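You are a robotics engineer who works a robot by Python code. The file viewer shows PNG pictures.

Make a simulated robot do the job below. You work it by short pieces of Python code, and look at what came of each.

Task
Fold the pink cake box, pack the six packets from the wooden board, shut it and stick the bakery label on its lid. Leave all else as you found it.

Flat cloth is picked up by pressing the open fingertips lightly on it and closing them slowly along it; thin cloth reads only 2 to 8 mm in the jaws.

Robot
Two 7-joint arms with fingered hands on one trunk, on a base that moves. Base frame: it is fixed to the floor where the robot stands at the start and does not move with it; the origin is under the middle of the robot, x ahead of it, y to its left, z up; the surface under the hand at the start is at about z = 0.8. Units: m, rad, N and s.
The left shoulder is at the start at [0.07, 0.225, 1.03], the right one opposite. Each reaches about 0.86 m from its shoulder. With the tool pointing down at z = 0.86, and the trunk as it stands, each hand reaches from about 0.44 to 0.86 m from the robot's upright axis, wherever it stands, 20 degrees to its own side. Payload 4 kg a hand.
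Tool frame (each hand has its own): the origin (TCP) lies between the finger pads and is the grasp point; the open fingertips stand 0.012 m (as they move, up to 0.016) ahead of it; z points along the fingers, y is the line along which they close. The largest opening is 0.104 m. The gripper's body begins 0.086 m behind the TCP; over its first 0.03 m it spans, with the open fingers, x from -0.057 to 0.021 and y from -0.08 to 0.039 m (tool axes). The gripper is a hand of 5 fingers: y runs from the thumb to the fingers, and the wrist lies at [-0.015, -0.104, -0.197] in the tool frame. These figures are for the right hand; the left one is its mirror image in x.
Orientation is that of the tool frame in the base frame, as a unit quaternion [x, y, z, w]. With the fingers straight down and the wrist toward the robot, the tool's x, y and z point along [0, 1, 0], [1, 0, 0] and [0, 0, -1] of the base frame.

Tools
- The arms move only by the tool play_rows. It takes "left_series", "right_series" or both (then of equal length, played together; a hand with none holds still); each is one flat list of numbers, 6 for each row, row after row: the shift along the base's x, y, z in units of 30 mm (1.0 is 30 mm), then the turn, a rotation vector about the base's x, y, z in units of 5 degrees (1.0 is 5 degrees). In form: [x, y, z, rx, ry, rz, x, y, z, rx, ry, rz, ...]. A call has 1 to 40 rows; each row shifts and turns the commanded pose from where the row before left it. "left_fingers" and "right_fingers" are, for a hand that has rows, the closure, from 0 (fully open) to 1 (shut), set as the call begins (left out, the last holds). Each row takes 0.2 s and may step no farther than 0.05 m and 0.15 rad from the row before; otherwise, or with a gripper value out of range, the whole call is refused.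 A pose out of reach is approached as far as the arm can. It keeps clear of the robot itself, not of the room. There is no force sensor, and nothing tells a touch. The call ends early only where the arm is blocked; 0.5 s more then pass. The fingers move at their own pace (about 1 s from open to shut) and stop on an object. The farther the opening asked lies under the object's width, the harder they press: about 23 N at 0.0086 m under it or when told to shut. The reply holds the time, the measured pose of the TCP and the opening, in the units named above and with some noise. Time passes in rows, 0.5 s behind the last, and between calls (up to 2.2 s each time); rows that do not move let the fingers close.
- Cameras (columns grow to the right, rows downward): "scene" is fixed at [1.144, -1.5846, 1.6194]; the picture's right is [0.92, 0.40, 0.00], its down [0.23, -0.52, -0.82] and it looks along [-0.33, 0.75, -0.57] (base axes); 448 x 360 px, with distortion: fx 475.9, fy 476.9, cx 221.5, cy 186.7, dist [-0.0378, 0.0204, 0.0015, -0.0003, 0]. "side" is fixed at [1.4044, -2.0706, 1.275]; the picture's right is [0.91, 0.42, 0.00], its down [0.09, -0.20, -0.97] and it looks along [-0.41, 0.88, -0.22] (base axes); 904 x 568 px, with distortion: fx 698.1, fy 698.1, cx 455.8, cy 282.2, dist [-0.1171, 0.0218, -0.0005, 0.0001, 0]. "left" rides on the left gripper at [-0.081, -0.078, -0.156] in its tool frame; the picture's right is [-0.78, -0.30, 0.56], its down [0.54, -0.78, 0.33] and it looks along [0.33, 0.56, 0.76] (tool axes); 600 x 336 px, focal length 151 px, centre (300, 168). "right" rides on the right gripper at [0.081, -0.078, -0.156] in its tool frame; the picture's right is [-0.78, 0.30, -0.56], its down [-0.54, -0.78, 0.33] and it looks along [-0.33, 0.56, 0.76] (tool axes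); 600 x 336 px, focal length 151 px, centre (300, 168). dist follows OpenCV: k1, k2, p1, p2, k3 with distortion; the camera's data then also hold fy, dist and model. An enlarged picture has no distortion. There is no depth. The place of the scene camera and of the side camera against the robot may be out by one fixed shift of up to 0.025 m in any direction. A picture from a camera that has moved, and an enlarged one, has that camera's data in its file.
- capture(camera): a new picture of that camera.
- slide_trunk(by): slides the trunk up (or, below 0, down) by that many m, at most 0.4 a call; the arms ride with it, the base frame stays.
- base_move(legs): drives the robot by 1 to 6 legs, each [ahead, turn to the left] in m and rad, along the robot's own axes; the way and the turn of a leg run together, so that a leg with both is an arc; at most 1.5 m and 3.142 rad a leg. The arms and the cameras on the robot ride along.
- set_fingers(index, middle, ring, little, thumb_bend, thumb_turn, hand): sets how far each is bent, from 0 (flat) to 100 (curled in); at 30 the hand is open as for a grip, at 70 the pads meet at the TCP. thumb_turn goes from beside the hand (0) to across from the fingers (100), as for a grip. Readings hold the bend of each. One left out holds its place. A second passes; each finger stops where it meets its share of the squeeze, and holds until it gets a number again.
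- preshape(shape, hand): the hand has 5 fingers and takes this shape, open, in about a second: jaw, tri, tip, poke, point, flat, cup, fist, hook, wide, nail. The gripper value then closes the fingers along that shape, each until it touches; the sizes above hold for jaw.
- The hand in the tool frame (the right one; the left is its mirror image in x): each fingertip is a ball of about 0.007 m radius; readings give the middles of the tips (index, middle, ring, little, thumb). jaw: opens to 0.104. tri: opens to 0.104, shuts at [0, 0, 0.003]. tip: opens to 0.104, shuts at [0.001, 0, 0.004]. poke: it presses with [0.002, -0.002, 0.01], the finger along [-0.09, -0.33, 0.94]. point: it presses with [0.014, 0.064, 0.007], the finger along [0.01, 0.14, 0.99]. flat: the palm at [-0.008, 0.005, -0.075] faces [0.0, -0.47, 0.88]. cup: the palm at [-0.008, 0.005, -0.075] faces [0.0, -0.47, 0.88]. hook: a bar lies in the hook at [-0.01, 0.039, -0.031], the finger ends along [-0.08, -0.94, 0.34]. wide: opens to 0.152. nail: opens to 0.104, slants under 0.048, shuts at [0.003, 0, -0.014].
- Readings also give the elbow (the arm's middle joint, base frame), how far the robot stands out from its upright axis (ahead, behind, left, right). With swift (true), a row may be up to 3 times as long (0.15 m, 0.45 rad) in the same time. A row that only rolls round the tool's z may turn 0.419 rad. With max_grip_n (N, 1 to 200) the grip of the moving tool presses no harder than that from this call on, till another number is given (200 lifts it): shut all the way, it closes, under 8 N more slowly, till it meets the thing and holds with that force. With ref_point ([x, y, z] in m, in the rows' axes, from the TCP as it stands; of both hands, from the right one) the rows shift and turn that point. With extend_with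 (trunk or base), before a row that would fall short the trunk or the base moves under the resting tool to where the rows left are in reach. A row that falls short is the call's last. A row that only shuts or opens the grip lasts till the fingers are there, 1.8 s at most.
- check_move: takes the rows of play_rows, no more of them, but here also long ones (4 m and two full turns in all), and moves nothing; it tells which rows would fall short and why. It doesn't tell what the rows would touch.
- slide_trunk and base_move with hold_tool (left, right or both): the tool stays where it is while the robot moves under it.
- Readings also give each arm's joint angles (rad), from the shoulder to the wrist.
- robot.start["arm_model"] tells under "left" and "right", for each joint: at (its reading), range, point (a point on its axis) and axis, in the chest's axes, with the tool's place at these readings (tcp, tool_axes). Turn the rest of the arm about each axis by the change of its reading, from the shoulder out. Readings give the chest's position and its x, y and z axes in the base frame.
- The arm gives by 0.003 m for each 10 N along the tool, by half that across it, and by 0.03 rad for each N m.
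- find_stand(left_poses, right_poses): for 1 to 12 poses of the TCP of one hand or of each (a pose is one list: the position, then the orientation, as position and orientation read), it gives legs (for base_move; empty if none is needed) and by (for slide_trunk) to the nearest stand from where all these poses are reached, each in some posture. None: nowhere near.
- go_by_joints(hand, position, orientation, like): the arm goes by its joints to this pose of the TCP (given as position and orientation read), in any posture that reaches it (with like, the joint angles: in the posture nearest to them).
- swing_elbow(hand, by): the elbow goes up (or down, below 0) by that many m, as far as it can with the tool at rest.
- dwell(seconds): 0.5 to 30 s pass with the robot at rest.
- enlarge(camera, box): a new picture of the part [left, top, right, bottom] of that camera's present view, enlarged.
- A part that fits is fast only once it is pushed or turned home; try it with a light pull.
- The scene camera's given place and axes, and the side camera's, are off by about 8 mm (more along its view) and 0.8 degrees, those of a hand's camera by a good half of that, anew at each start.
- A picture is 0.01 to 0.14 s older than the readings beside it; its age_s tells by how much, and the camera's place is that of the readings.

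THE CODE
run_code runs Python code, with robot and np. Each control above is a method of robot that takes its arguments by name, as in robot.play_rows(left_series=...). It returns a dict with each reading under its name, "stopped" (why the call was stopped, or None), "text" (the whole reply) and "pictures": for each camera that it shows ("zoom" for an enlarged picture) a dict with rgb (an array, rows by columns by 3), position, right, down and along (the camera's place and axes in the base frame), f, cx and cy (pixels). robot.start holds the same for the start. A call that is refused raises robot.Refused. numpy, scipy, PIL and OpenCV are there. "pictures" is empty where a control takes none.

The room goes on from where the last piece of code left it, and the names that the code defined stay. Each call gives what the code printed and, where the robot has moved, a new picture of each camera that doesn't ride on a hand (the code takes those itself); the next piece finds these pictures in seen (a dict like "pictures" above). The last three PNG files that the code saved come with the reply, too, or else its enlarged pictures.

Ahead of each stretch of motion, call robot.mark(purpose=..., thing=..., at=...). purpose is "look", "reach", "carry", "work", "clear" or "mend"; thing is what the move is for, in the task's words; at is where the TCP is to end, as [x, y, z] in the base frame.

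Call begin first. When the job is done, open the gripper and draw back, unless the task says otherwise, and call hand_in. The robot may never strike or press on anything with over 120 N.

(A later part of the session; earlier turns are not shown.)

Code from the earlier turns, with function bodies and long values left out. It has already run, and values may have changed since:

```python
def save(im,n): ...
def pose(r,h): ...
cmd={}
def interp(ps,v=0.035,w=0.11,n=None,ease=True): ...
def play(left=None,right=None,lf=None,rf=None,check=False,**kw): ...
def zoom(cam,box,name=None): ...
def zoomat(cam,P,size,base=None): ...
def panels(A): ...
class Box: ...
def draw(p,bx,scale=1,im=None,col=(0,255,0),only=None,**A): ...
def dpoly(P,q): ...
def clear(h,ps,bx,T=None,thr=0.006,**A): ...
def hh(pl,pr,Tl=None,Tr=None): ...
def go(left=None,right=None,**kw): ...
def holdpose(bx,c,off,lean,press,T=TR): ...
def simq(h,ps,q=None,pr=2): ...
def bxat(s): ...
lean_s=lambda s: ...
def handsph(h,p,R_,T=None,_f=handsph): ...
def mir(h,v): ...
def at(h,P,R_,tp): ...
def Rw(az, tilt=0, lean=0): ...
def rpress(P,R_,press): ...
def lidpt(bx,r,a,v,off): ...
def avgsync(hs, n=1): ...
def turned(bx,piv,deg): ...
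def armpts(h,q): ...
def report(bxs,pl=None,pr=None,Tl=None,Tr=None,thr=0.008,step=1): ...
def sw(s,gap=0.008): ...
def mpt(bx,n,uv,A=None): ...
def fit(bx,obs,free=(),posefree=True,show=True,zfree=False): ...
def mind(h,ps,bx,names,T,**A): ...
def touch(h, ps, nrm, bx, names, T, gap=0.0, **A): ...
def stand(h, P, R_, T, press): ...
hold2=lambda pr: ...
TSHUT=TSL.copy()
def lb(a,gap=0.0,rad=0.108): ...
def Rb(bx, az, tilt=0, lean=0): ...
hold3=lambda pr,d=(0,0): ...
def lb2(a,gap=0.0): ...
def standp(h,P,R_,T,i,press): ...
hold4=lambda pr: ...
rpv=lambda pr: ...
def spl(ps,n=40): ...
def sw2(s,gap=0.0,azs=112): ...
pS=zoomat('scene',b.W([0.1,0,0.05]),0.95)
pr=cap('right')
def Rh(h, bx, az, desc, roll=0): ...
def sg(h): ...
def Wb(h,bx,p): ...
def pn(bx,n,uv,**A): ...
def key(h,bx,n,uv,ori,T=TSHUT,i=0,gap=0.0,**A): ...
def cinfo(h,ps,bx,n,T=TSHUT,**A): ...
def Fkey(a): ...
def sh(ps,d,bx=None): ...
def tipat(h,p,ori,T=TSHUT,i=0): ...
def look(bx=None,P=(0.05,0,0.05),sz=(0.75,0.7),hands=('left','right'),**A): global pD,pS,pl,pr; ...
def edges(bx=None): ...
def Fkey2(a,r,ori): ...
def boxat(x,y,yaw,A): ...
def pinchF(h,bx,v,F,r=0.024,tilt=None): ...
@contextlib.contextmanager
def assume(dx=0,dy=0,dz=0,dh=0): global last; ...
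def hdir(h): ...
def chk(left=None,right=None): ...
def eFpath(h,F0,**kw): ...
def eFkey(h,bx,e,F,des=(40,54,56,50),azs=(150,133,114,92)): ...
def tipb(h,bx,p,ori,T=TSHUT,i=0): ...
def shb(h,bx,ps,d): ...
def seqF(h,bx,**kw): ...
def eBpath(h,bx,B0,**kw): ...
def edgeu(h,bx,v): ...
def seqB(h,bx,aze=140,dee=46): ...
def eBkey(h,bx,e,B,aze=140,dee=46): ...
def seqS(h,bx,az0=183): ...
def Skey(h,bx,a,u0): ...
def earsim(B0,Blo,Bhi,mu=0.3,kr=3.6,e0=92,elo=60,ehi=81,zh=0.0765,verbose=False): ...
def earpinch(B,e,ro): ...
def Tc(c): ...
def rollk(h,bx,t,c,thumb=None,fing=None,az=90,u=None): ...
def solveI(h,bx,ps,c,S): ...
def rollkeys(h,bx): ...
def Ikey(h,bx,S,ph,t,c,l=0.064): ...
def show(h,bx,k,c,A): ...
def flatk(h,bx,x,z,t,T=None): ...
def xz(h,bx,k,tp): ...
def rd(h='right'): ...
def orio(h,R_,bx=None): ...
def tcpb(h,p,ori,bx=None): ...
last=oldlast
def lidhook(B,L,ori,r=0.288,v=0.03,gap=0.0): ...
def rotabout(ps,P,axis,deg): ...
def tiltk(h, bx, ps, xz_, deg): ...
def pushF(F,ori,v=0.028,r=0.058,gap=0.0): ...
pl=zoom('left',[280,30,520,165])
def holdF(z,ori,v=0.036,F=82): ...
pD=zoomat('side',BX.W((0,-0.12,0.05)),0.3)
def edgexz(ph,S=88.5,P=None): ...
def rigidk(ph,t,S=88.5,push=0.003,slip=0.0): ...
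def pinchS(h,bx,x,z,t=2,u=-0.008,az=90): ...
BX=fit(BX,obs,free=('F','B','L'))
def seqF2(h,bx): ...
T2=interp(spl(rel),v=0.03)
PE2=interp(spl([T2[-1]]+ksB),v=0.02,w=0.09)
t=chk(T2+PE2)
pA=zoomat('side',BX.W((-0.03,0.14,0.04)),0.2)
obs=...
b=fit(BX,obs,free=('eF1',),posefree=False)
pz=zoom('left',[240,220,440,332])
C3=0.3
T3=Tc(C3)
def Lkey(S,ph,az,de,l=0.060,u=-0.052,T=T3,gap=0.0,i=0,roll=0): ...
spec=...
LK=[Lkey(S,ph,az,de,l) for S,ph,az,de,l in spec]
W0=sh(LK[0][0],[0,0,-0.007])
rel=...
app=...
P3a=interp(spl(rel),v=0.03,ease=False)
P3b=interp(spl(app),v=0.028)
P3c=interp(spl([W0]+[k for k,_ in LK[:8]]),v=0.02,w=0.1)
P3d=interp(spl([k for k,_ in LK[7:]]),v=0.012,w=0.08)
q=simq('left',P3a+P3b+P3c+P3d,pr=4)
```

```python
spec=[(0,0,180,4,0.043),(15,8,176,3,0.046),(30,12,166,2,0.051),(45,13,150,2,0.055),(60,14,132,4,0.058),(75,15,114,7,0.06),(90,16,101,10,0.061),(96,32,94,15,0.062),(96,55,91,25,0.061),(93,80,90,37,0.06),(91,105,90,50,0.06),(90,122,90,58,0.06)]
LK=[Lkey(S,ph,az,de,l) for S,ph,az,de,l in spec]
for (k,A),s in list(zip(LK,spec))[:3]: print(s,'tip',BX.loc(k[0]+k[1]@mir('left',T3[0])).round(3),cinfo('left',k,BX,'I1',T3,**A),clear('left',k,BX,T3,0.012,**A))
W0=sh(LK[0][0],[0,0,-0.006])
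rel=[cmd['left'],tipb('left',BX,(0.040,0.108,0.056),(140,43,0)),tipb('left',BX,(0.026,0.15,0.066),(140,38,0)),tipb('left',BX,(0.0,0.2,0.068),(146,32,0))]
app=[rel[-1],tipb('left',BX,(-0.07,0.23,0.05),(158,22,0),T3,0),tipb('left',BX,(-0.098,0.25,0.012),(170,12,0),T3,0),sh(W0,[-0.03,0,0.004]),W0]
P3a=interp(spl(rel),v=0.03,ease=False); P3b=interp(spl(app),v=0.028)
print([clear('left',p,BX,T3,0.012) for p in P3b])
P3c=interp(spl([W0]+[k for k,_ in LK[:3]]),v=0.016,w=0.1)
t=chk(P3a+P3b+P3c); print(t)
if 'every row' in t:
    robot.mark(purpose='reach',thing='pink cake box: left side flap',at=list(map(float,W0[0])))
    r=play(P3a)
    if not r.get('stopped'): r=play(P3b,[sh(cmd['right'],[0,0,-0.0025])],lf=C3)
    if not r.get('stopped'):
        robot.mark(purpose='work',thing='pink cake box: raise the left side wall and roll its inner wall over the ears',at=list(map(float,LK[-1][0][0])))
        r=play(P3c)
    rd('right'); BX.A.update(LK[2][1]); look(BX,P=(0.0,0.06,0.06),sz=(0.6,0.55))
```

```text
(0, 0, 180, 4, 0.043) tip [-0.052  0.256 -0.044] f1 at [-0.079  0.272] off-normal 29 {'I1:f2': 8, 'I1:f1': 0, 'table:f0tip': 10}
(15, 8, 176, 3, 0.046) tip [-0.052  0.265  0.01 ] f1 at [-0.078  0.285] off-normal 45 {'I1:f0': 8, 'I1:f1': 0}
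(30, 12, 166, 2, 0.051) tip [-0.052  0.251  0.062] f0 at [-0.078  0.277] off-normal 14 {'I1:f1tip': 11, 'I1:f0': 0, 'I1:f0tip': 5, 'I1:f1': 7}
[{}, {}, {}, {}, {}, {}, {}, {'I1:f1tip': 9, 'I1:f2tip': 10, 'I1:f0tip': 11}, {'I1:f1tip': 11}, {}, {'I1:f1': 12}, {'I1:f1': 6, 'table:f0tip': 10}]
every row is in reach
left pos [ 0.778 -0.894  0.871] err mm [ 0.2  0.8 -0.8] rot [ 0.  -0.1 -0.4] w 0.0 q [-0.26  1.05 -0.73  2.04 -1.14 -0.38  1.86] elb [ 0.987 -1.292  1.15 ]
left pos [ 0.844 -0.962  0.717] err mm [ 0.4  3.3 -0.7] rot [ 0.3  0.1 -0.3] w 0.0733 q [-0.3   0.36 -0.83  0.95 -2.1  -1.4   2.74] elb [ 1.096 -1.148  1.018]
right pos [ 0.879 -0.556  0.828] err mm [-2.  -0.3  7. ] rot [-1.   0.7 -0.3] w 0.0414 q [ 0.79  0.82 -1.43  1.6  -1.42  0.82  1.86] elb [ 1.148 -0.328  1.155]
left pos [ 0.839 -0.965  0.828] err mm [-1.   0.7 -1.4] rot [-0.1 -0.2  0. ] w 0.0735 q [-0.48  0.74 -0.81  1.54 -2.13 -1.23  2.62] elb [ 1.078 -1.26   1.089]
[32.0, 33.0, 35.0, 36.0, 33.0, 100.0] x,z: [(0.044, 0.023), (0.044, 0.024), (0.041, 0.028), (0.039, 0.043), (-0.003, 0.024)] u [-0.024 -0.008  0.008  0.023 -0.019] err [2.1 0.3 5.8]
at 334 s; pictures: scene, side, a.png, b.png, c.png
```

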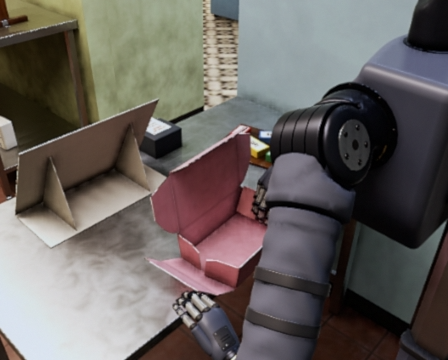

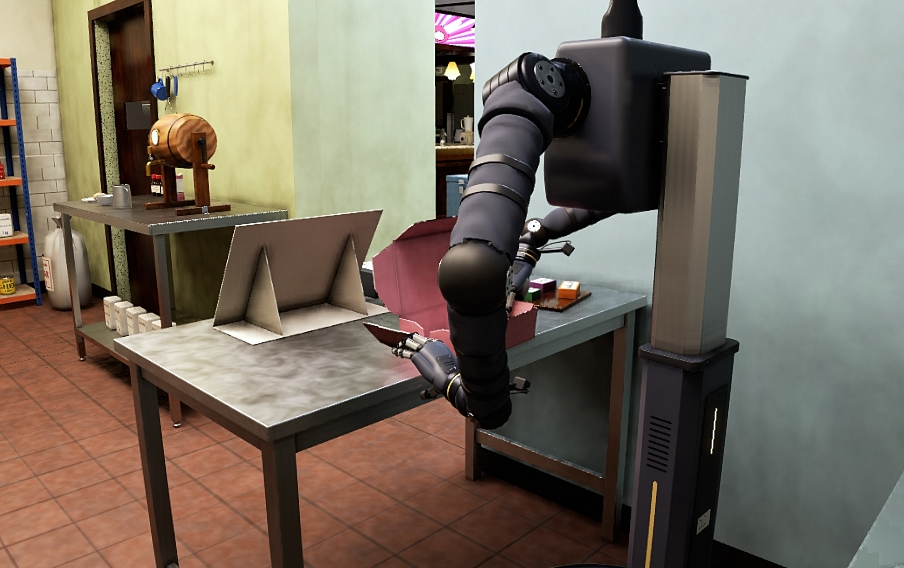

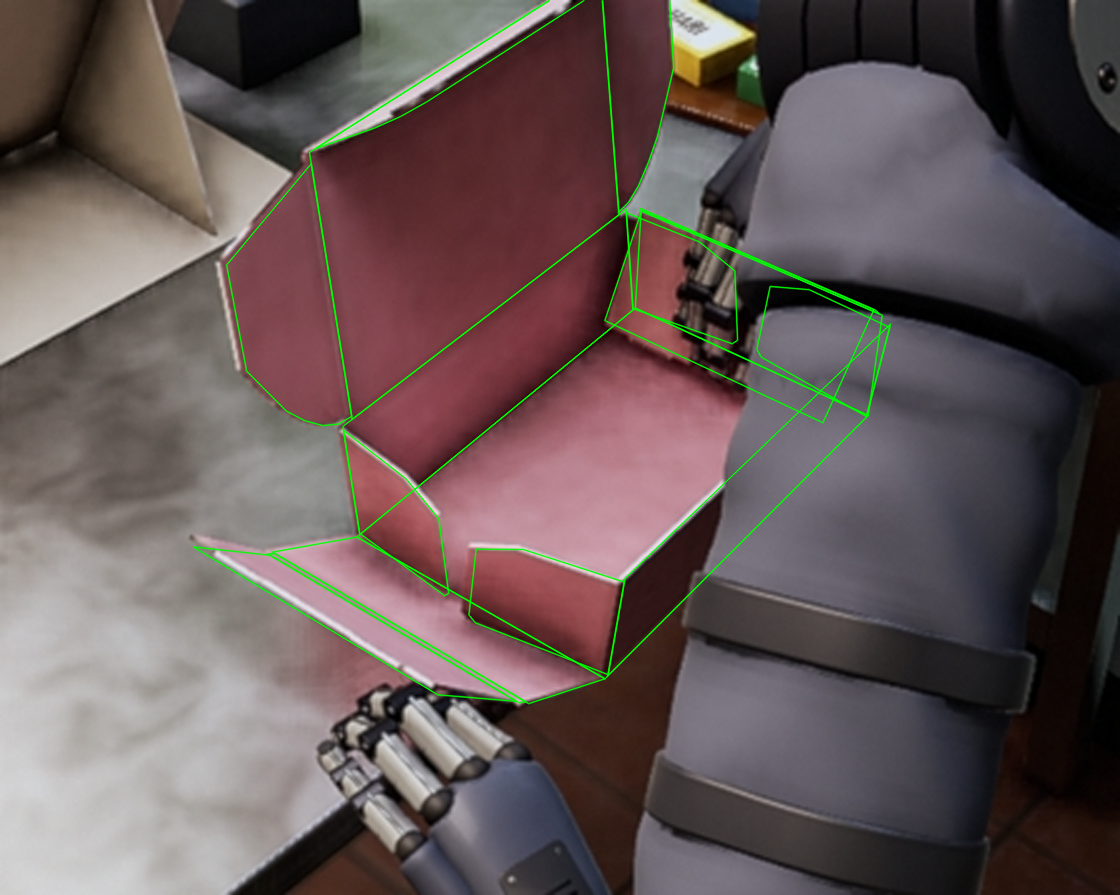

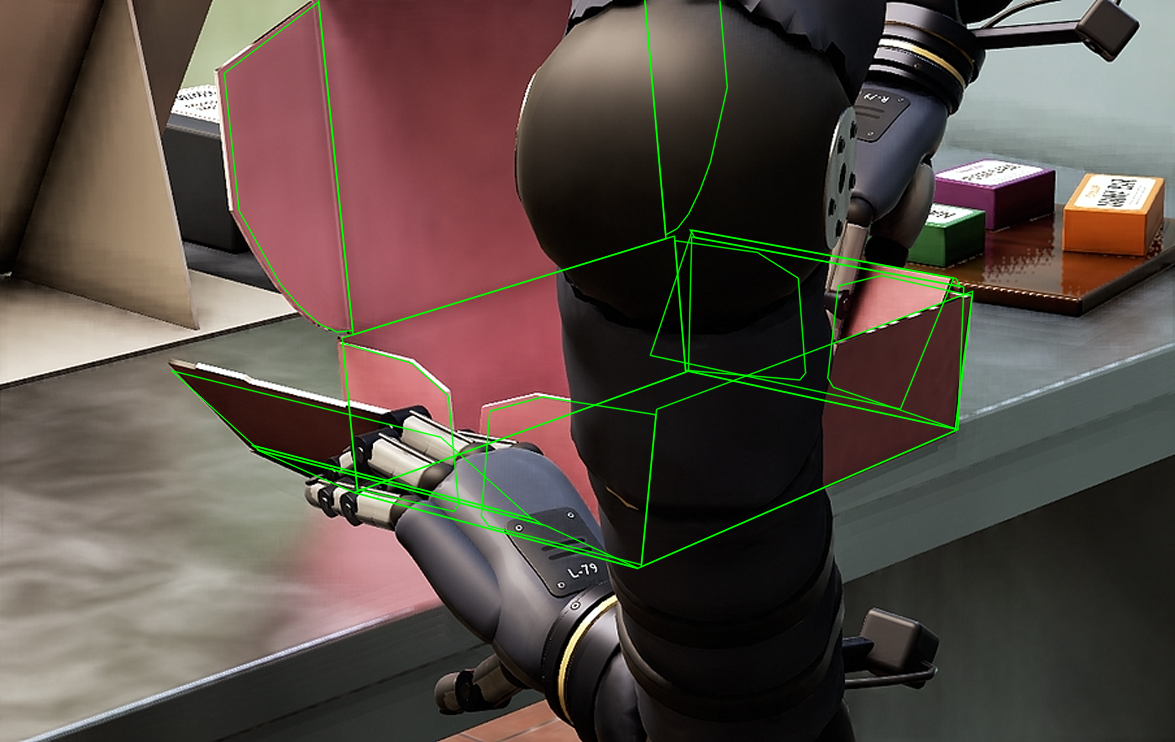

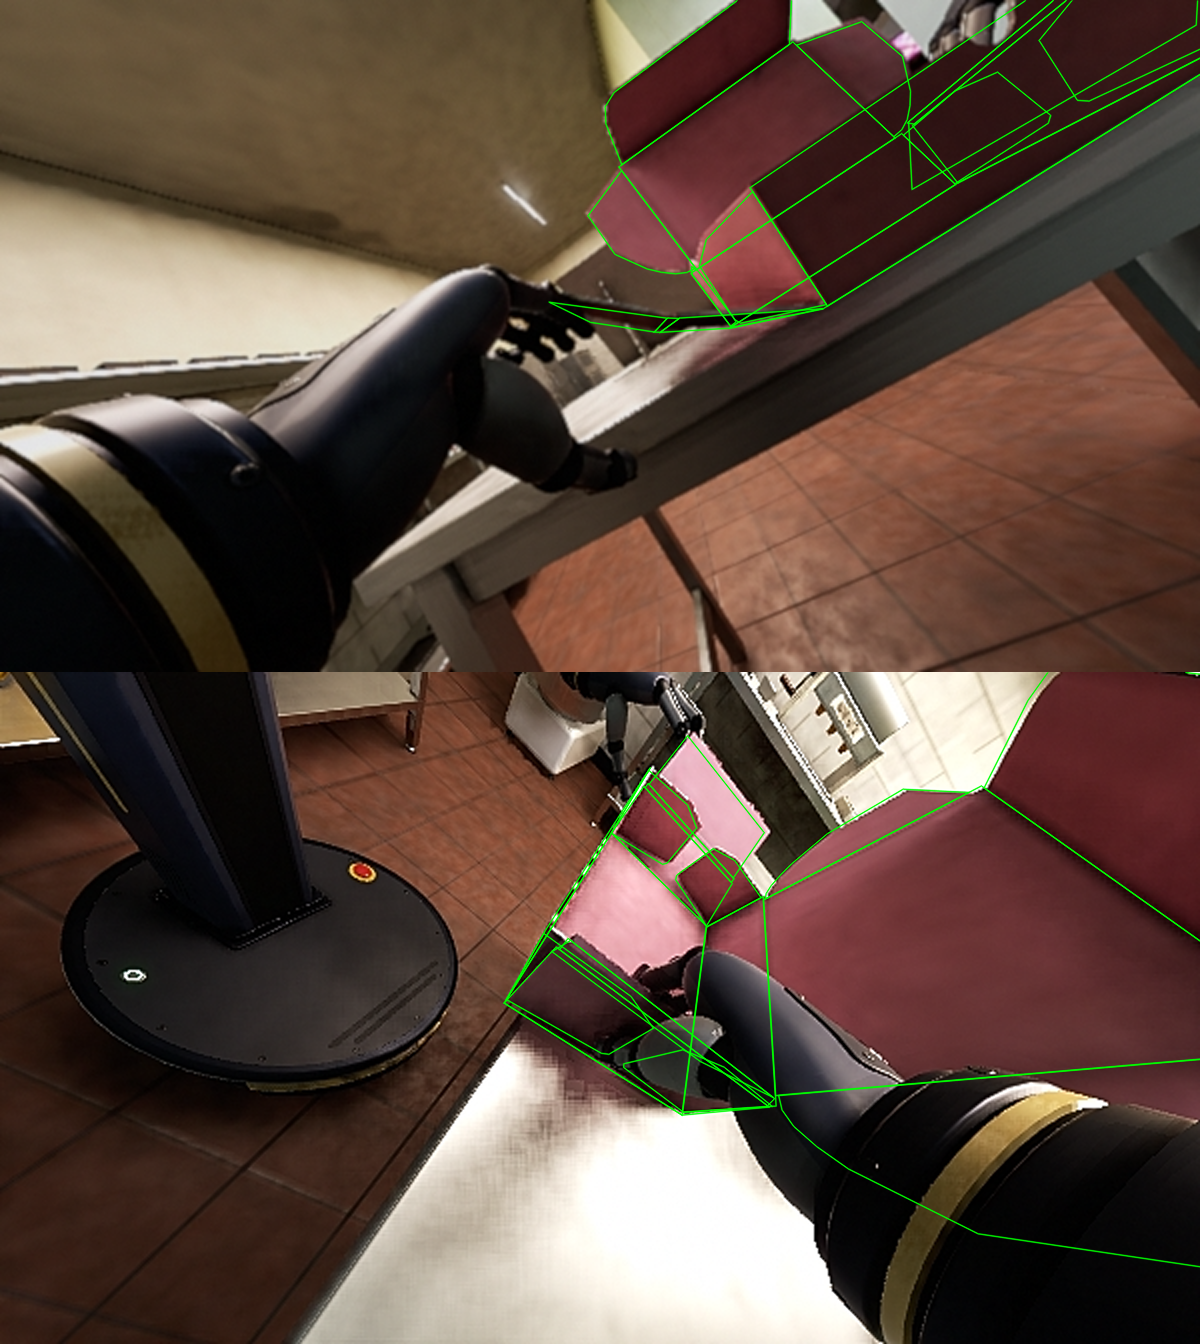

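```python
P3d=interp(spl([k for k,_ in LK[2:8]]),v=0.018,w=0.1); P3e=interp(spl([k for k,_ in LK[7:]]),v=0.012,w=0.08)
print(len(P3d),len(P3e)); print(chk(P3d)); print(chk(P3d+P3e)); print(hdir('left'))
q=simq('left',P3d+P3e,pr=2)
```

```text
15 11
left hand would fall short: row 14 (row 14: joint 3, 7 at its end (1 is at the shoulder); short by 0.017 m and 0.087 rad; another posture of the arm reaches the last pose; with extend_with the robot looks for a place from which the rows are in reach)
left hand would fall short: row 14 (row 14: joint 3, 7 at its end (1 is at the shoulder); short by 0.017 m and 0.087 rad; another posture of the arm reaches the last pose; with extend_with the robot looks for a place from which the rows are in reach)
(np.float64(119.0), np.float64(54.0))
0 [-0.28  0.86 -1.13  1.57 -1.96 -1.37  2.55] 0.0 0.45 elb [0.015 0.464 1.099] wr [0.079 0.299 0.844] 0.482
2 [-0.08  1.01 -1.38  1.65 -1.96 -1.35  2.59] 0.0 0.42 elb [0.058 0.493 1.127] wr [0.097 0.326 0.869] 0.463
4 [ 0.07  1.1  -1.5   1.71 -2.04 -1.26  2.67] 0.0 0.33 elb [0.083 0.51  1.153] wr [0.122 0.35  0.89 ] 0.451
6 [ 0.24  1.16 -1.62  1.74 -2.15 -1.16  2.79] 0.0 0.21 elb [0.105 0.52  1.174] wr [0.154 0.367 0.908] 0.444
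8 [ 0.46  1.19 -1.77  1.75 -2.27 -1.06  2.93] 0.0 0.07 elb [0.13  0.524 1.192] wr [0.193 0.377 0.926] 0.44
10 [ 0.9   1.12 -2.2   1.75 -2.28 -1.05  2.98] 0.01 0.02 elb [0.187 0.515 1.212] wr [0.237 0.375 0.94 ] 0.442
12 [ 1.24  0.93 -2.55  1.74 -2.19 -1.08  2.98] 0.028 0.02 elb [0.26  0.482 1.237] wr [0.29  0.353 0.956] 0.444
14 [ 1.31  0.84 -2.55  1.74 -2.2  -0.98  2.98] 0.063 0.02 elb [0.286 0.464 1.246] wr [0.324 0.324 0.971] 0.443
16 [ 1.37  0.82 -2.55  1.79 -2.18 -0.83  2.98] 0.071 0.02 elb [0.296 0.458 1.257] wr [0.336 0.305 0.99 ] 0.432
18 [ 1.44  0.79 -2.55  1.85 -2.13 -0.64  2.98] 0.074 0.02 elb [0.306 0.452 1.271] wr [0.346 0.285 1.012] 0.418
20 [ 1.48  0.77 -2.55  1.9  -2.06 -0.44  2.98] 0.049 0.02 elb [0.313 0.446 1.28 ] wr [0.347 0.268 1.028] 0.405
22 [ 1.49  0.75 -2.55  1.94 -1.86 -0.24  2.88] 0.002 0.02 elb [0.318 0.441 1.283] wr [0.342 0.255 1.035] 0.395
24 [ 0.77  0.96 -1.55  1.96 -1.84  0.49  2.54] 0.0 0.46 elb [0.213 0.484 1.173] wr [0.344 0.234 1.045] 0.389
25 [ 0.52  0.92 -1.24  1.97 -1.92  0.68  2.51] 0.0 0.49 elb [0.183 0.477 1.138] wr [0.345 0.229 1.046] 0.388
at 334 s; pictures: scene, side
```

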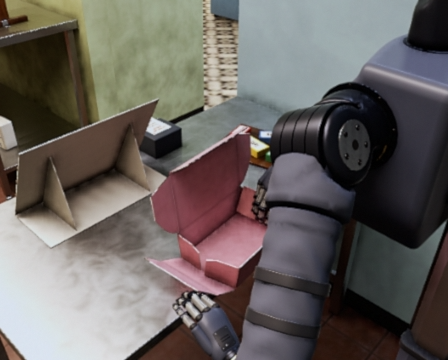

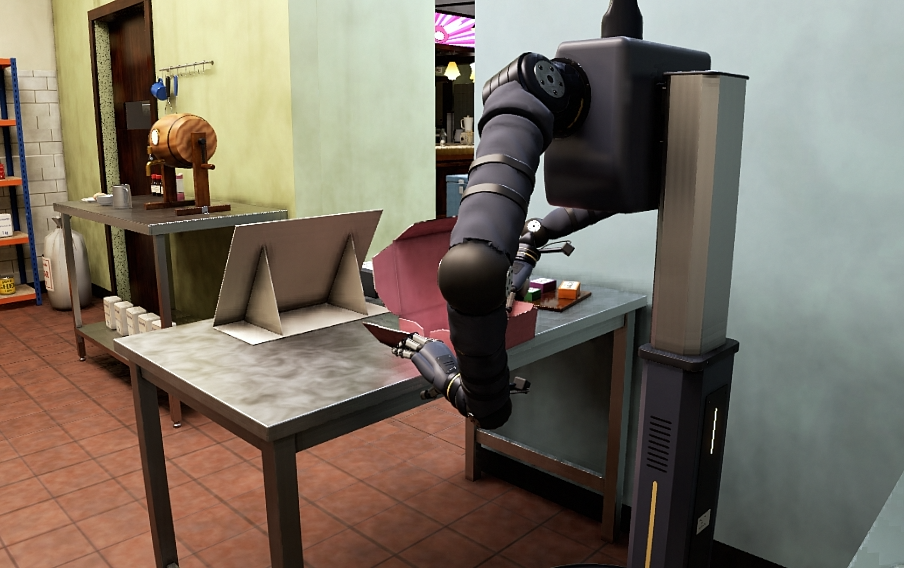

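```python
def mk(azs,des):
    sp=[(30,12,166,2,0.051)]+[(S,ph,a,d,l) for (S,ph,l),a,d in zip(((45,13,0.055),(60,14,0.058),(75,15,0.06),(90,16,0.061),(96,32,0.062),(96,55,0.061),(93,80,0.06),(91,105,0.06),(90,122,0.06)),azs,des)]
    return sp,[Lkey(S,ph,az,de,l) for S,ph,az,de,l in sp]
for azs,des in (((152,138,126,118,114,110,104,98,94),(2,4,7,11,18,28,38,50,58)),((152,140,130,123,119,114,107,99,93),(2,4,7,11,18,28,38,50,58))):
    sp,LK2=mk(azs,des)
    P3d=interp(spl([k for k,_ in LK2[:6]]),v=0.018,w=0.1); P3e=interp(spl([k for k,_ in LK2[5:]]),v=0.012,w=0.08)
    fin=interp([P3e[-1],pinchS('left',BX,0.004,0.022,2,u=-0.045,az=92)],n=5)
    print(len(P3d),len(P3e),chk(P3d+P3e+fin)); q=simq('left',P3d+P3e+fin,pr=3)
    for (k,A),s in zip(LK2,sp):
        e={'eF1':max(75,min(95,60+s[0]*0.4)),'eB1':max(79,min(95,60+s[0]*0.4))}
        print(s,'tip',BX.loc(k[0]+k[1]@mir('left',T3[0])).round(3),'th',xz('left',BX,k,T3[4]),cinfo('left',k,BX,'I1',T3,**A),{a:b for a,b in clear('left',k,BX,T3,0.012,**A,**e).items() if not a.startswith('I1:f')})
```

```text
12 11 every row is in reach
0 [-0.28  0.87 -1.13  1.57 -1.96 -1.36  2.55] 0.0 0.45 elb [0.015 0.465 1.099] wr [0.079 0.298 0.845] 0.481
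3 [-0.01  1.07 -1.44  1.72 -1.99 -1.29  2.6 ] 0.0 0.4 elb [0.072 0.505 1.144] wr [0.11  0.334 0.887] 0.448
6 [ 0.25  1.17 -1.6   1.82 -2.12 -1.07  2.74] 0.0 0.26 elb [0.105 0.522 1.178] wr [0.159 0.35  0.925] 0.424
9 [ 0.56  1.17 -1.8   1.91 -2.17 -0.81  2.83] 0.0 0.18 elb [0.144 0.521 1.193] wr [0.211 0.329 0.957] 0.403
12 [ 0.71  1.13 -1.88  1.99 -2.03 -0.57  2.73] 0.0 0.27 elb [0.169 0.516 1.197] wr [0.236 0.301 0.983] 0.383
15 [ 0.82  1.1  -1.88  2.03 -1.82 -0.26  2.58] 0.0 0.42 elb [0.189 0.51  1.202] wr [0.267 0.278 1.011] 0.371
18 [ 1.04  1.02 -2.02  2.03 -0.65 -0.08  1.5 ] 0.0 0.48 elb [0.229 0.496 1.217] wr [0.301 0.259 1.031] 0.372
21 [ 1.36  0.82 -2.34  2.01  0.15 -0.15  0.87] 0.0 0.23 elb [0.297 0.457 1.257] wr [0.329 0.232 1.045] 0.378
24 [ 1.27  0.84 -2.23  1.96  0.74 -0.19  0.22] 0.0 0.33 elb [0.288 0.46  1.239] wr [0.337 0.23  1.036] 0.39
27 [ 0.75  0.93 -1.6   1.89  1.18 -0.48 -0.51] 0.0 0.62 elb [0.215 0.478 1.164] wr [0.341 0.235 1.017] 0.407
(30, 12, 166, 2, 0.051) tip [-0.052  0.251  0.062] th (-0.135, -0.013) f0 at [-0.078  0.277] off-normal 14 {}
(45, 13, 152, 2, 0.055) tip [-0.052  0.226  0.099] th (-0.119, 0.024) f0tip at [-0.061  0.275] off-normal 0 {}
(60, 14, 138, 4, 0.058) tip [-0.052  0.196  0.124] th (-0.099, 0.05) f0tip at [-0.052  0.271] off-normal 0 {}
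(75, 15, 126, 7, 0.06) tip [-0.052  0.161  0.138] th (-0.072, 0.067) f0tip at [-0.052  0.273] off-normal 0 {}
(90, 16, 118, 11, 0.061) tip [-0.052  0.122  0.141] th (-0.042, 0.074) f0tip at [-0.052  0.274] off-normal 0 {}
(96, 32, 114, 18, 0.062) tip [-0.052  0.09   0.133] th (-0.018, 0.073) f0tip at [-0.052  0.275] off-normal 0 {}
(96, 55, 110, 28, 0.061) tip [-0.052  0.072  0.116] th (-0.01, 0.067) f0tip at [-0.052  0.274] off-normal 0 {'eF1:thtip': 6, 'S1:thtip': 9, 'P1:thtip': 10}
(93, 80, 104, 38, 0.06) tip [-0.052  0.066  0.094] th (-0.012, 0.059) f1tip at [-0.035  0.269] off-normal 0 {'eF1:thtip': 9, 'S1:thtip': 7, 'P1:thtip': 10}
(91, 105, 98, 50, 0.06) tip [-0.052  0.066  0.07 ] th (-0.019, 0.053) f1tip at [-0.035  0.271] off-normal 0 {'S1:thtip': 11, 'S1:th': 12, 'P1:th': 12}
(90, 122, 94, 58, 0.06) tip [-0.052  0.071  0.053] th (-0.026, 0.048) f1tip at [-0.035  0.273] off-normal 0 {}
12 12 every row is in reach
0 [-0.28  0.86 -1.13  1.57 -1.96 -1.37  2.55] 0.0 0.45 elb [0.015 0.465 1.099] wr [0.079 0.298 0.844] 0.482
3 [-0.02  1.06 -1.43  1.72 -1.98 -1.29  2.59] 0.0 0.41 elb [0.07  0.504 1.142] wr [0.108 0.331 0.886] 0.448
6 [ 0.2   1.17 -1.56  1.85 -2.08 -1.07  2.68] 0.0 0.32 elb [0.1   0.52  1.174] wr [0.152 0.34  0.927] 0.417
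9 [ 0.42  1.16 -1.68  1.95 -2.07 -0.8   2.7 ] 0.0 0.3 elb [0.129 0.52  1.183] wr [0.194 0.316 0.958] 0.393
12 [ 0.51  1.14 -1.69  2.02 -1.93 -0.56  2.59] 0.0 0.41 elb [0.144 0.517 1.183] wr [0.217 0.291 0.983] 0.374
15 [ 0.51  1.12 -1.55  2.06 -1.69 -0.2   2.38] 0.0 0.45 elb [0.149 0.513 1.179] wr [0.251 0.274 1.009] 0.363
18 [ 0.87  1.06 -1.85  2.05 -0.49 -0.09  1.29] 0.0 0.46 elb [0.203 0.503 1.201] wr [0.287 0.26  1.028] 0.366
21 [ 1.25  0.9  -2.22  2.02  0.22 -0.14  0.73] 0.0 0.35 elb [0.273 0.473 1.241] wr [0.321 0.239 1.042] 0.375
24 [ 1.25  0.86 -2.18  1.98  0.86 -0.22  0.08] 0.0 0.39 elb [0.282 0.465 1.237] wr [0.337 0.229 1.043] 0.385
27 [ 0.66  0.93 -1.48  1.91  1.18 -0.54 -0.54] 0.0 0.61 elb [0.202 0.478 1.154] wr [0.341 0.234 1.021] 0.404
28 [ 0.54  0.92 -1.33  1.89  1.18 -0.61 -0.61] 0.0 0.62 elb [0.186 0.475 1.137] wr [0.341 0.235 1.017] 0.407
(30, 12, 166, 2, 0.051) tip [-0.052  0.251  0.062] th (-0.135, -0.013) f0 at [-0.078  0.277] off-normal 14 {}
(45, 13, 152, 2, 0.055) tip [-0.052  0.226  0.099] th (-0.119, 0.024) f0tip at [-0.061  0.275] off-normal 0 {}
(60, 14, 140, 4, 0.058) tip [-0.052  0.196  0.124] th (-0.098, 0.05) f0tip at [-0.052  0.271] off-normal 0 {}
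(75, 15, 130, 7, 0.06) tip [-0.052  0.161  0.138] th (-0.071, 0.067) f0tip at [-0.052  0.273] off-normal 0 {}
(90, 16, 123, 11, 0.061) tip [-0.052  0.122  0.141] th (-0.04, 0.074) f0tip at [-0.052  0.274] off-normal 0 {}
(96, 32, 119, 18, 0.062) tip [-0.052  0.09   0.133] th (-0.016, 0.073) f0tip at [-0.052  0.275] off-normal 0 {}
(96, 55, 114, 28, 0.061) tip [-0.052  0.072  0.116] th (-0.008, 0.067) f0tip at [-0.052  0.274] off-normal 0 {'F:thtip': 11, 'eF1:thtip': 4, 'S1:thtip': 7, 'P1:thtip': 9}
(93, 80, 107, 38, 0.06) tip [-0.052  0.066  0.094] th (-0.011, 0.059) f1tip at [-0.036  0.268] off-normal 0 {'eF1:thtip': 8, 'S1:thtip': 7, 'P1:thtip': 9}
(91, 105, 99, 50, 0.06) tip [-0.052  0.066  0.071] th (-0.019, 0.053) f1tip at [-0.035  0.271] off-normal 0 {'S1:thtip': 11, 'S1:th': 11, 'P1:th': 11}
(90, 122, 93, 58, 0.06) tip [-0.052  0.071  0.053] th (-0.026, 0.048) f1tip at [-0.035  0.273] off-normal 0 {}
at 334 s; pictures: scene, side
```

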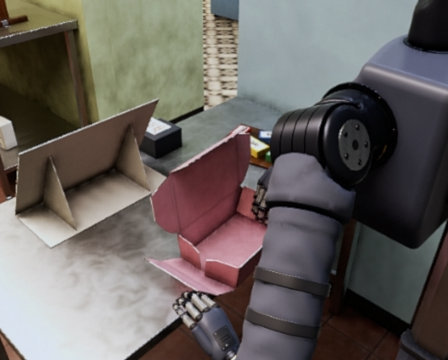

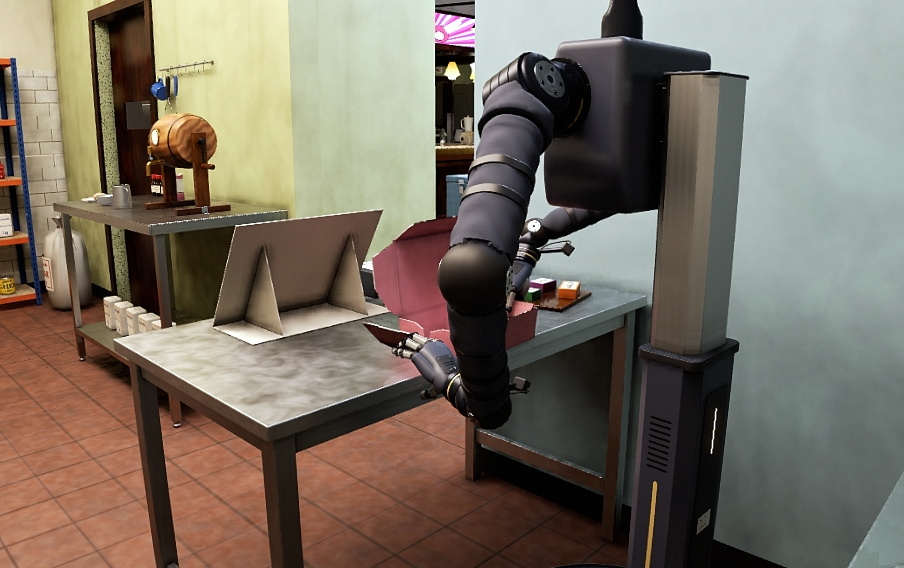

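```python
sp,LK2=mk((152,138,127,120,116,111,104,98,94),(2,4,7,11,18,28,38,50,58))
P3d=interp(spl([k for k,_ in LK2[:6]]),v=0.016,w=0.09)
go(P3d)
rd('left'); rd('right'); BX.A.update(LK2[5][1]); BX.A.update(eF1=110,eB1=110); look(BX,P=(0.0,0.08,0.07),sz=(0.45,0.4))
```

```text
13 rows: every row is in reach
left fingertips at the last pose, as now bent (base frame): [[0.857, -0.793, 0.935], [0.84, -0.796, 0.935], [0.824, -0.801, 0.938], [0.811, -0.813, 0.949], [0.865, -0.856, 0.875]]
left pos [ 0.859 -0.829  0.909] err mm [ 0.3 -0.9 -0. ] rot [ 0.  -0.4 -0.1] w 0.0734 q [ 0.25  1.14 -1.36  1.98 -2.28 -0.48  2.89] elb [ 0.913 -1.281  1.172]
[42.0, 42.0, 42.0, 42.0, 41.0, 99.0] x,z: [(0.04, 0.135), (0.032, 0.135), (0.024, 0.137), (0.01, 0.147), (-0.02, 0.074)] u [-0.053 -0.038 -0.023 -0.014 -0.076] err [-0.5  0.8 -0. ]
[33.0, 33.0, 35.0, 36.0, 74.0, 100.0] x,z: [(0.044, 0.022), (0.044, 0.022), (0.042, 0.026), (0.04, 0.042), (-0.004, 0.025)] u [-0.024 -0.008  0.009  0.024 -0.019] err [2.1 0.8 5.4]
at 337 s; pictures: scene, side, a.png, b.png, c.png
```

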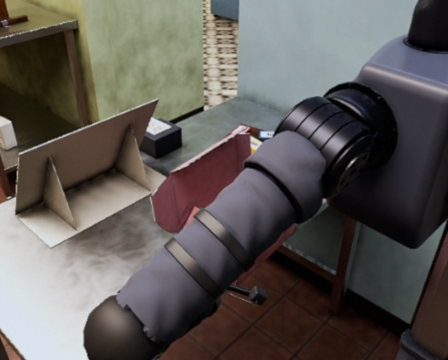

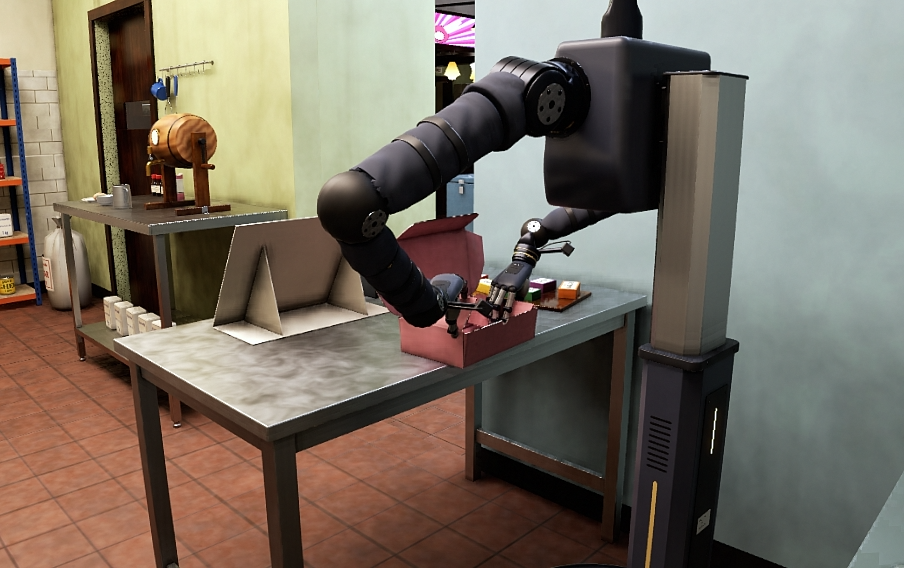

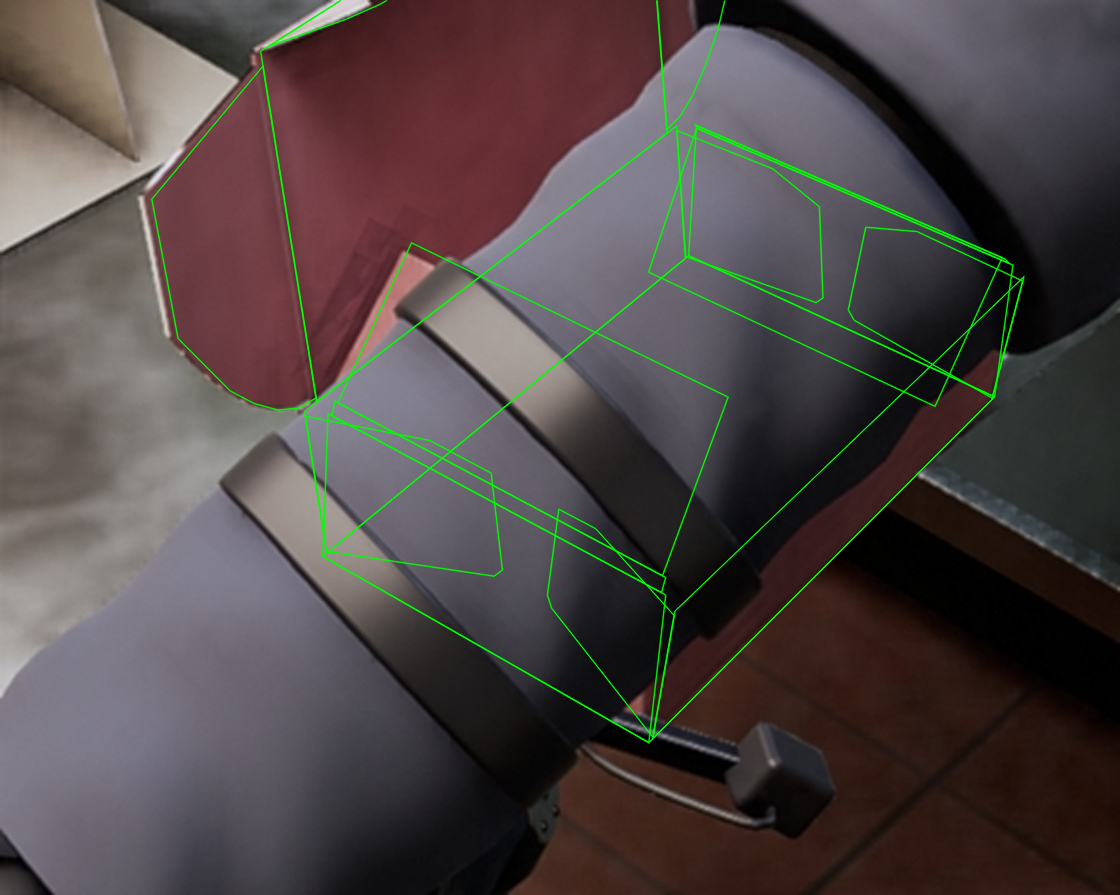

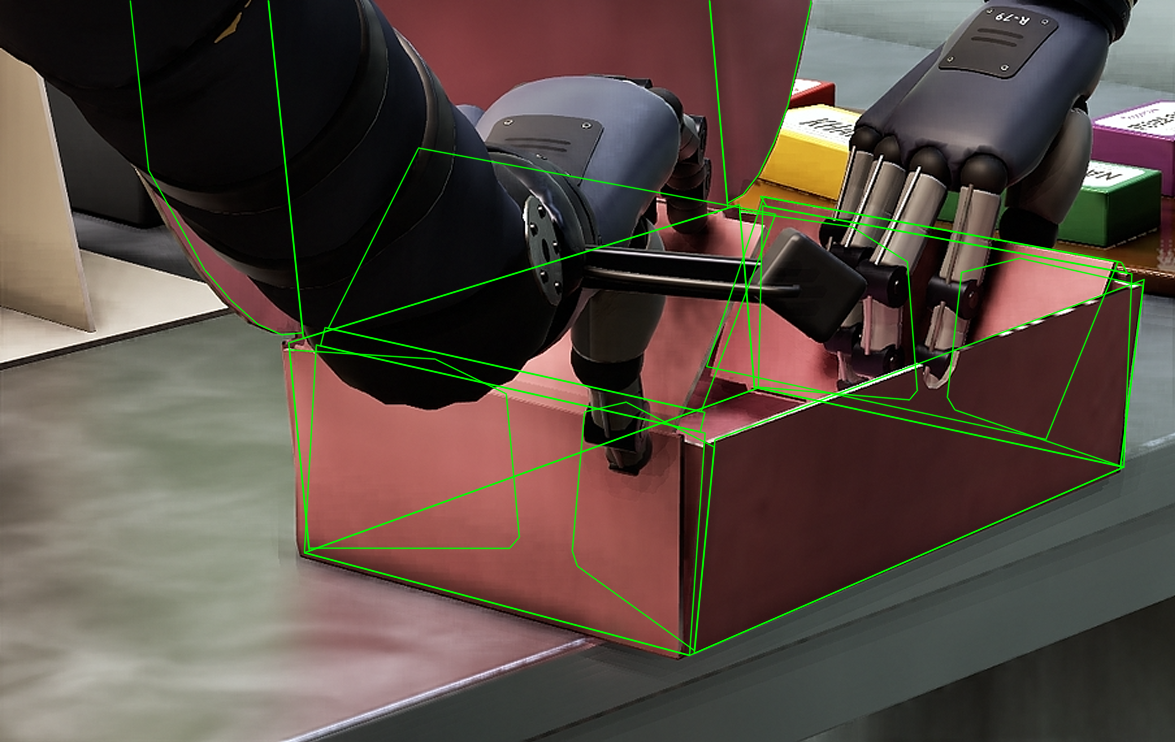

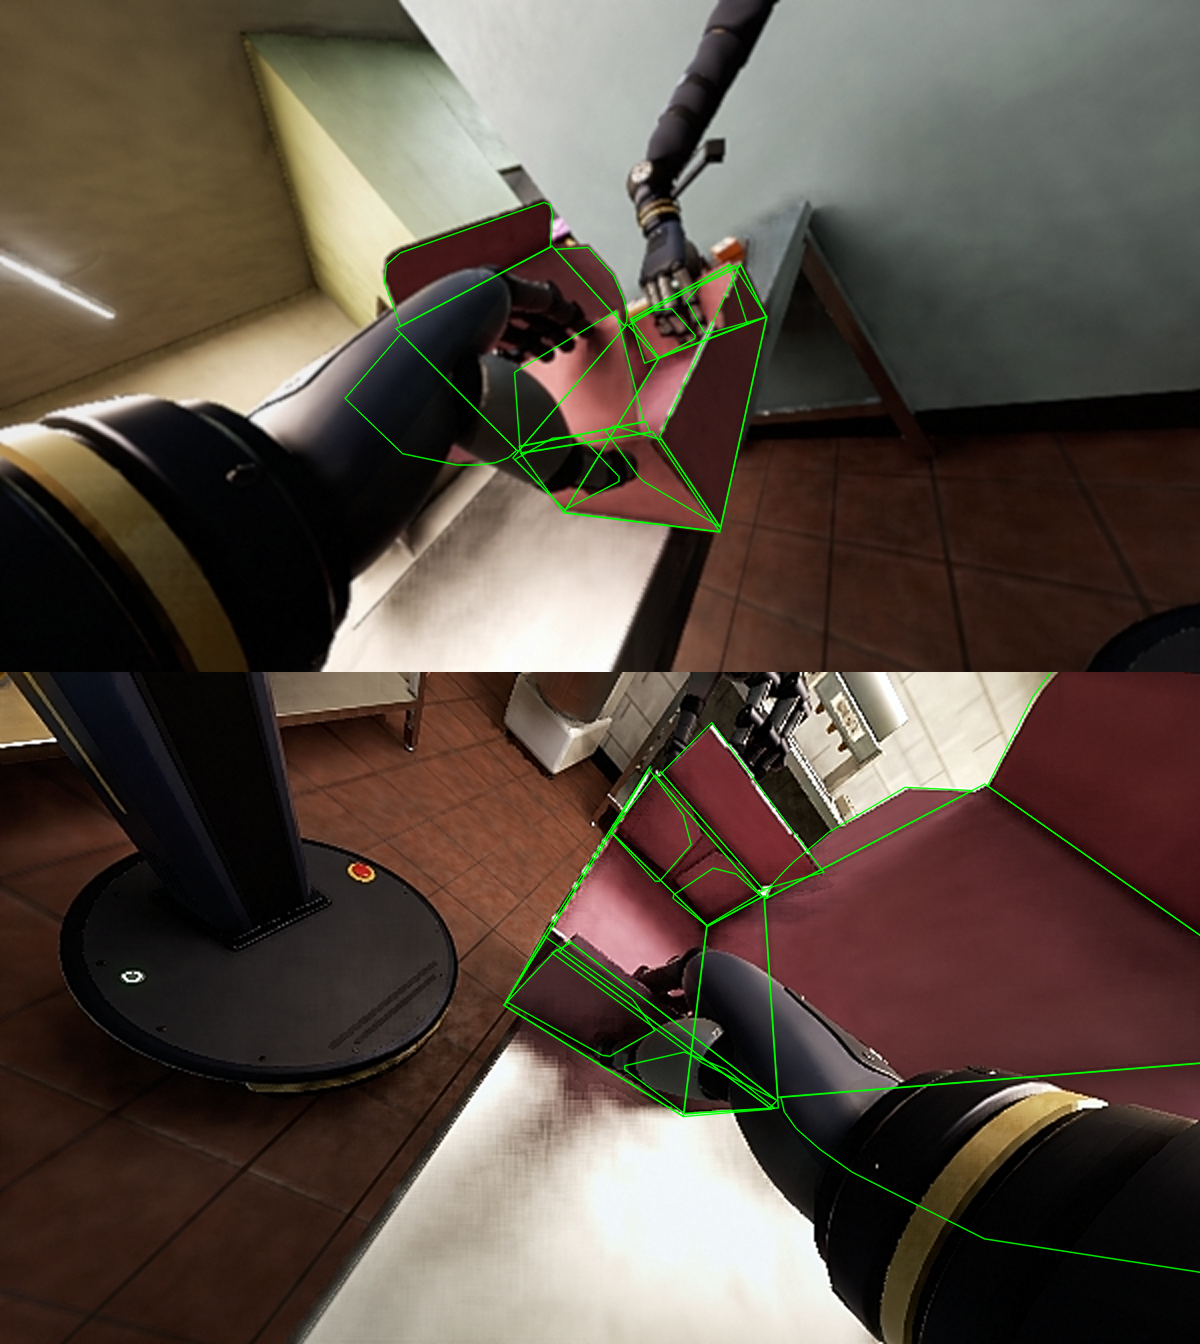

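```python
obs=[(pD,1.3,(682,434),'S1',(-0.085,0.2065)),(pD,1.3,(684,655),'S1',(-0.085,0.1325)),(pD,1.3,(300,553),'S1',(0.085,0.1325)),(pD,1.3,(763,223),'I1',(-0.078,0.285)),(pS,2.5,(404,252),'I1',(0.078,0.285)),(pr,2,(822,869-672),'I1',(0.078,0.285)),(pr,2,(712,725-672),'I1',(-0.078,0.285)),(pD,1.3,(1119,467),'F',(-0.085,-0.13)),(pD,1.3,(1140,283),'F',(-0.157,-0.13)),(pD,1.3,(709,442),'F',(-0.157,0.13)),(pD,1.3,(284,343),'B',(0.1595,0.13)),(pl,2,(720,530),'F',(-0.085,0.13))]
BX.A.update(P1=20,I1=20); BX=fit(BX,obs,free=('S1','I1','F','B')); BX.A.update(eF1=91,eB1=91)
print(cinfo('left',pose(last,'left'),BX,'I1',None),clear('left',pose(last,'left'),BX,None,0.01))
sp=[(90,60,112,27,0.062),(90,80,105,38,0.061),(90,103,98,49,0.06),(90,122,94,56,0.06)]
LK3=[Lkey(S,ph,az,de,l,u=-0.052) for S,ph,az,de,l in sp]
for (k,A),s in zip(LK3,sp): print(s,'tip',xz('left',BX,k,T3[0]),'th',xz('left',BX,k,T3[4]),cinfo('left',k,BX,'I1',T3,**A),{a:b for a,b in clear('left',k,BX,T3,0.012,**A).items() if not a.startswith('I1:f')},hh(k,cmd['right'],T3)[0])
P3e=interp(spl([cmd['left']]+[k for k,_ in LK3]),v=0.010,w=0.07)
fin=interp([P3e[-1],pinchS('left',BX,0.004,0.022,2,u=-0.045,az=92)],n=5)
print(len(P3e),chk(P3e+fin))
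```

```text
box [ 1.009 -0.382] yaw -174.6 {'S1': 90.2, 'I1': 20.4, 'F': 84.5, 'B': 83.1} res [1.7 0.4 0.6 0.5 1.3 1.3 1.5 0.7 0.9 1.4 0.3 1. ]
f0tip at [-0.054  0.28 ] off-normal 0 {'I1:f1tip': 5, 'I1:f0tip': -1}
(90, 60, 112, 27, 0.062) tip (0.053, 0.118) th (-0.016, 0.068) f0tip at [-0.052  0.275] off-normal 0 {'eF1:thtip': 11, 'S1:thtip': 8, 'P1:thtip': 9} 161
(90, 80, 105, 38, 0.061) tip (0.063, 0.098) th (-0.016, 0.063) f1tip at [-0.035  0.27 ] off-normal 0 {'eF1:thtip': 11, 'S1:thtip': 8, 'P1:thtip': 9} 146
(90, 103, 98, 49, 0.06) tip (0.066, 0.074) th (-0.02, 0.055) f1tip at [-0.035  0.271] off-normal 0 {'S1:thtip': 11, 'S1:th': 12, 'P1:th': 12} 135
(90, 122, 94, 56, 0.06) tip (0.062, 0.053) th (-0.026, 0.045) f1tip at [-0.035  0.273] off-normal 0 {} 132
12 every row is in reach
at 337 s; pictures: scene, side
```

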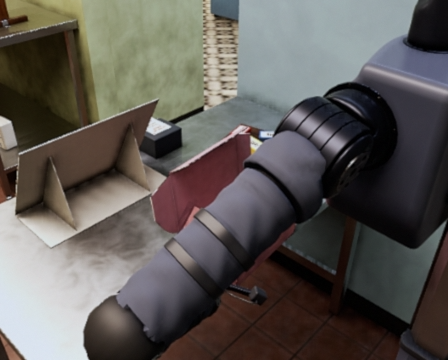

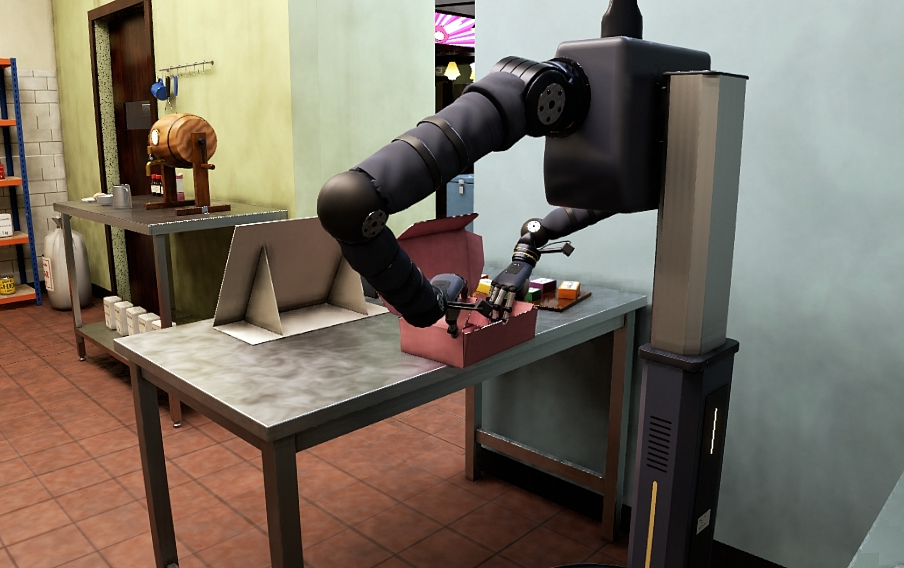

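```python
sp=[(90,60,112,27,0.066),(90,80,105,38,0.0655),(90,103,98,49,0.065),(90,122,94,56,0.0645)]
LK3=[Lkey(S,ph,az,de,l,u=-0.052,gap=-0.002) for S,ph,az,de,l in sp]
P3e=interp(spl([cmd['left']]+[k for k,_ in LK3]),v=0.009,w=0.06)
go(P3e)
rd('left'); rd('right'); BX.A.update(LK3[-1][1]); look(BX,P=(0.0,0.08,0.07),sz=(0.45,0.4))
pz=zoomat('left',BX.W((-0.08,0.125,0.07)),0.08); save(draw(pz,BX,2,only=('S1','P1','I1','eF1')),'a')
```

```text
16 rows: every row is in reach
left fingertips at the last pose, as now bent (base frame): [[0.867, -0.744, 0.894], [0.85, -0.742, 0.894], [0.834, -0.739, 0.897], [0.819, -0.737, 0.911], [0.846, -0.831, 0.885]]
left pos [ 0.852 -0.788  0.892] err mm [-2.3 -0.2 -2.1] rot [-0.3 -0.1  0.3] w 0.0744 q [ 0.77  0.93 -1.49  2.07 -2.06  0.58  2.86] elb [ 0.827 -1.204  1.165]
[45.0, 43.0, 47.0, 47.0, 40.0, 98.0] x,z: [(0.086, 0.089), (0.086, 0.09), (0.081, 0.093), (0.08, 0.106), (-0.001, 0.082)] u [-0.051 -0.033 -0.016 -0.001 -0.051] err [ 2.2  0.8 -2.1]
[33.0, 34.0, 36.0, 36.0, 73.0, 100.0] x,z: [(0.041, 0.024), (0.042, 0.023), (0.038, 0.027), (0.04, 0.043), (-0.006, 0.024)] u [-0.024 -0.007  0.009  0.024 -0.02 ] err [2.3 0.7 6. ]
at 341 s; pictures: scene, side, b.png, c.png, a.png
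```

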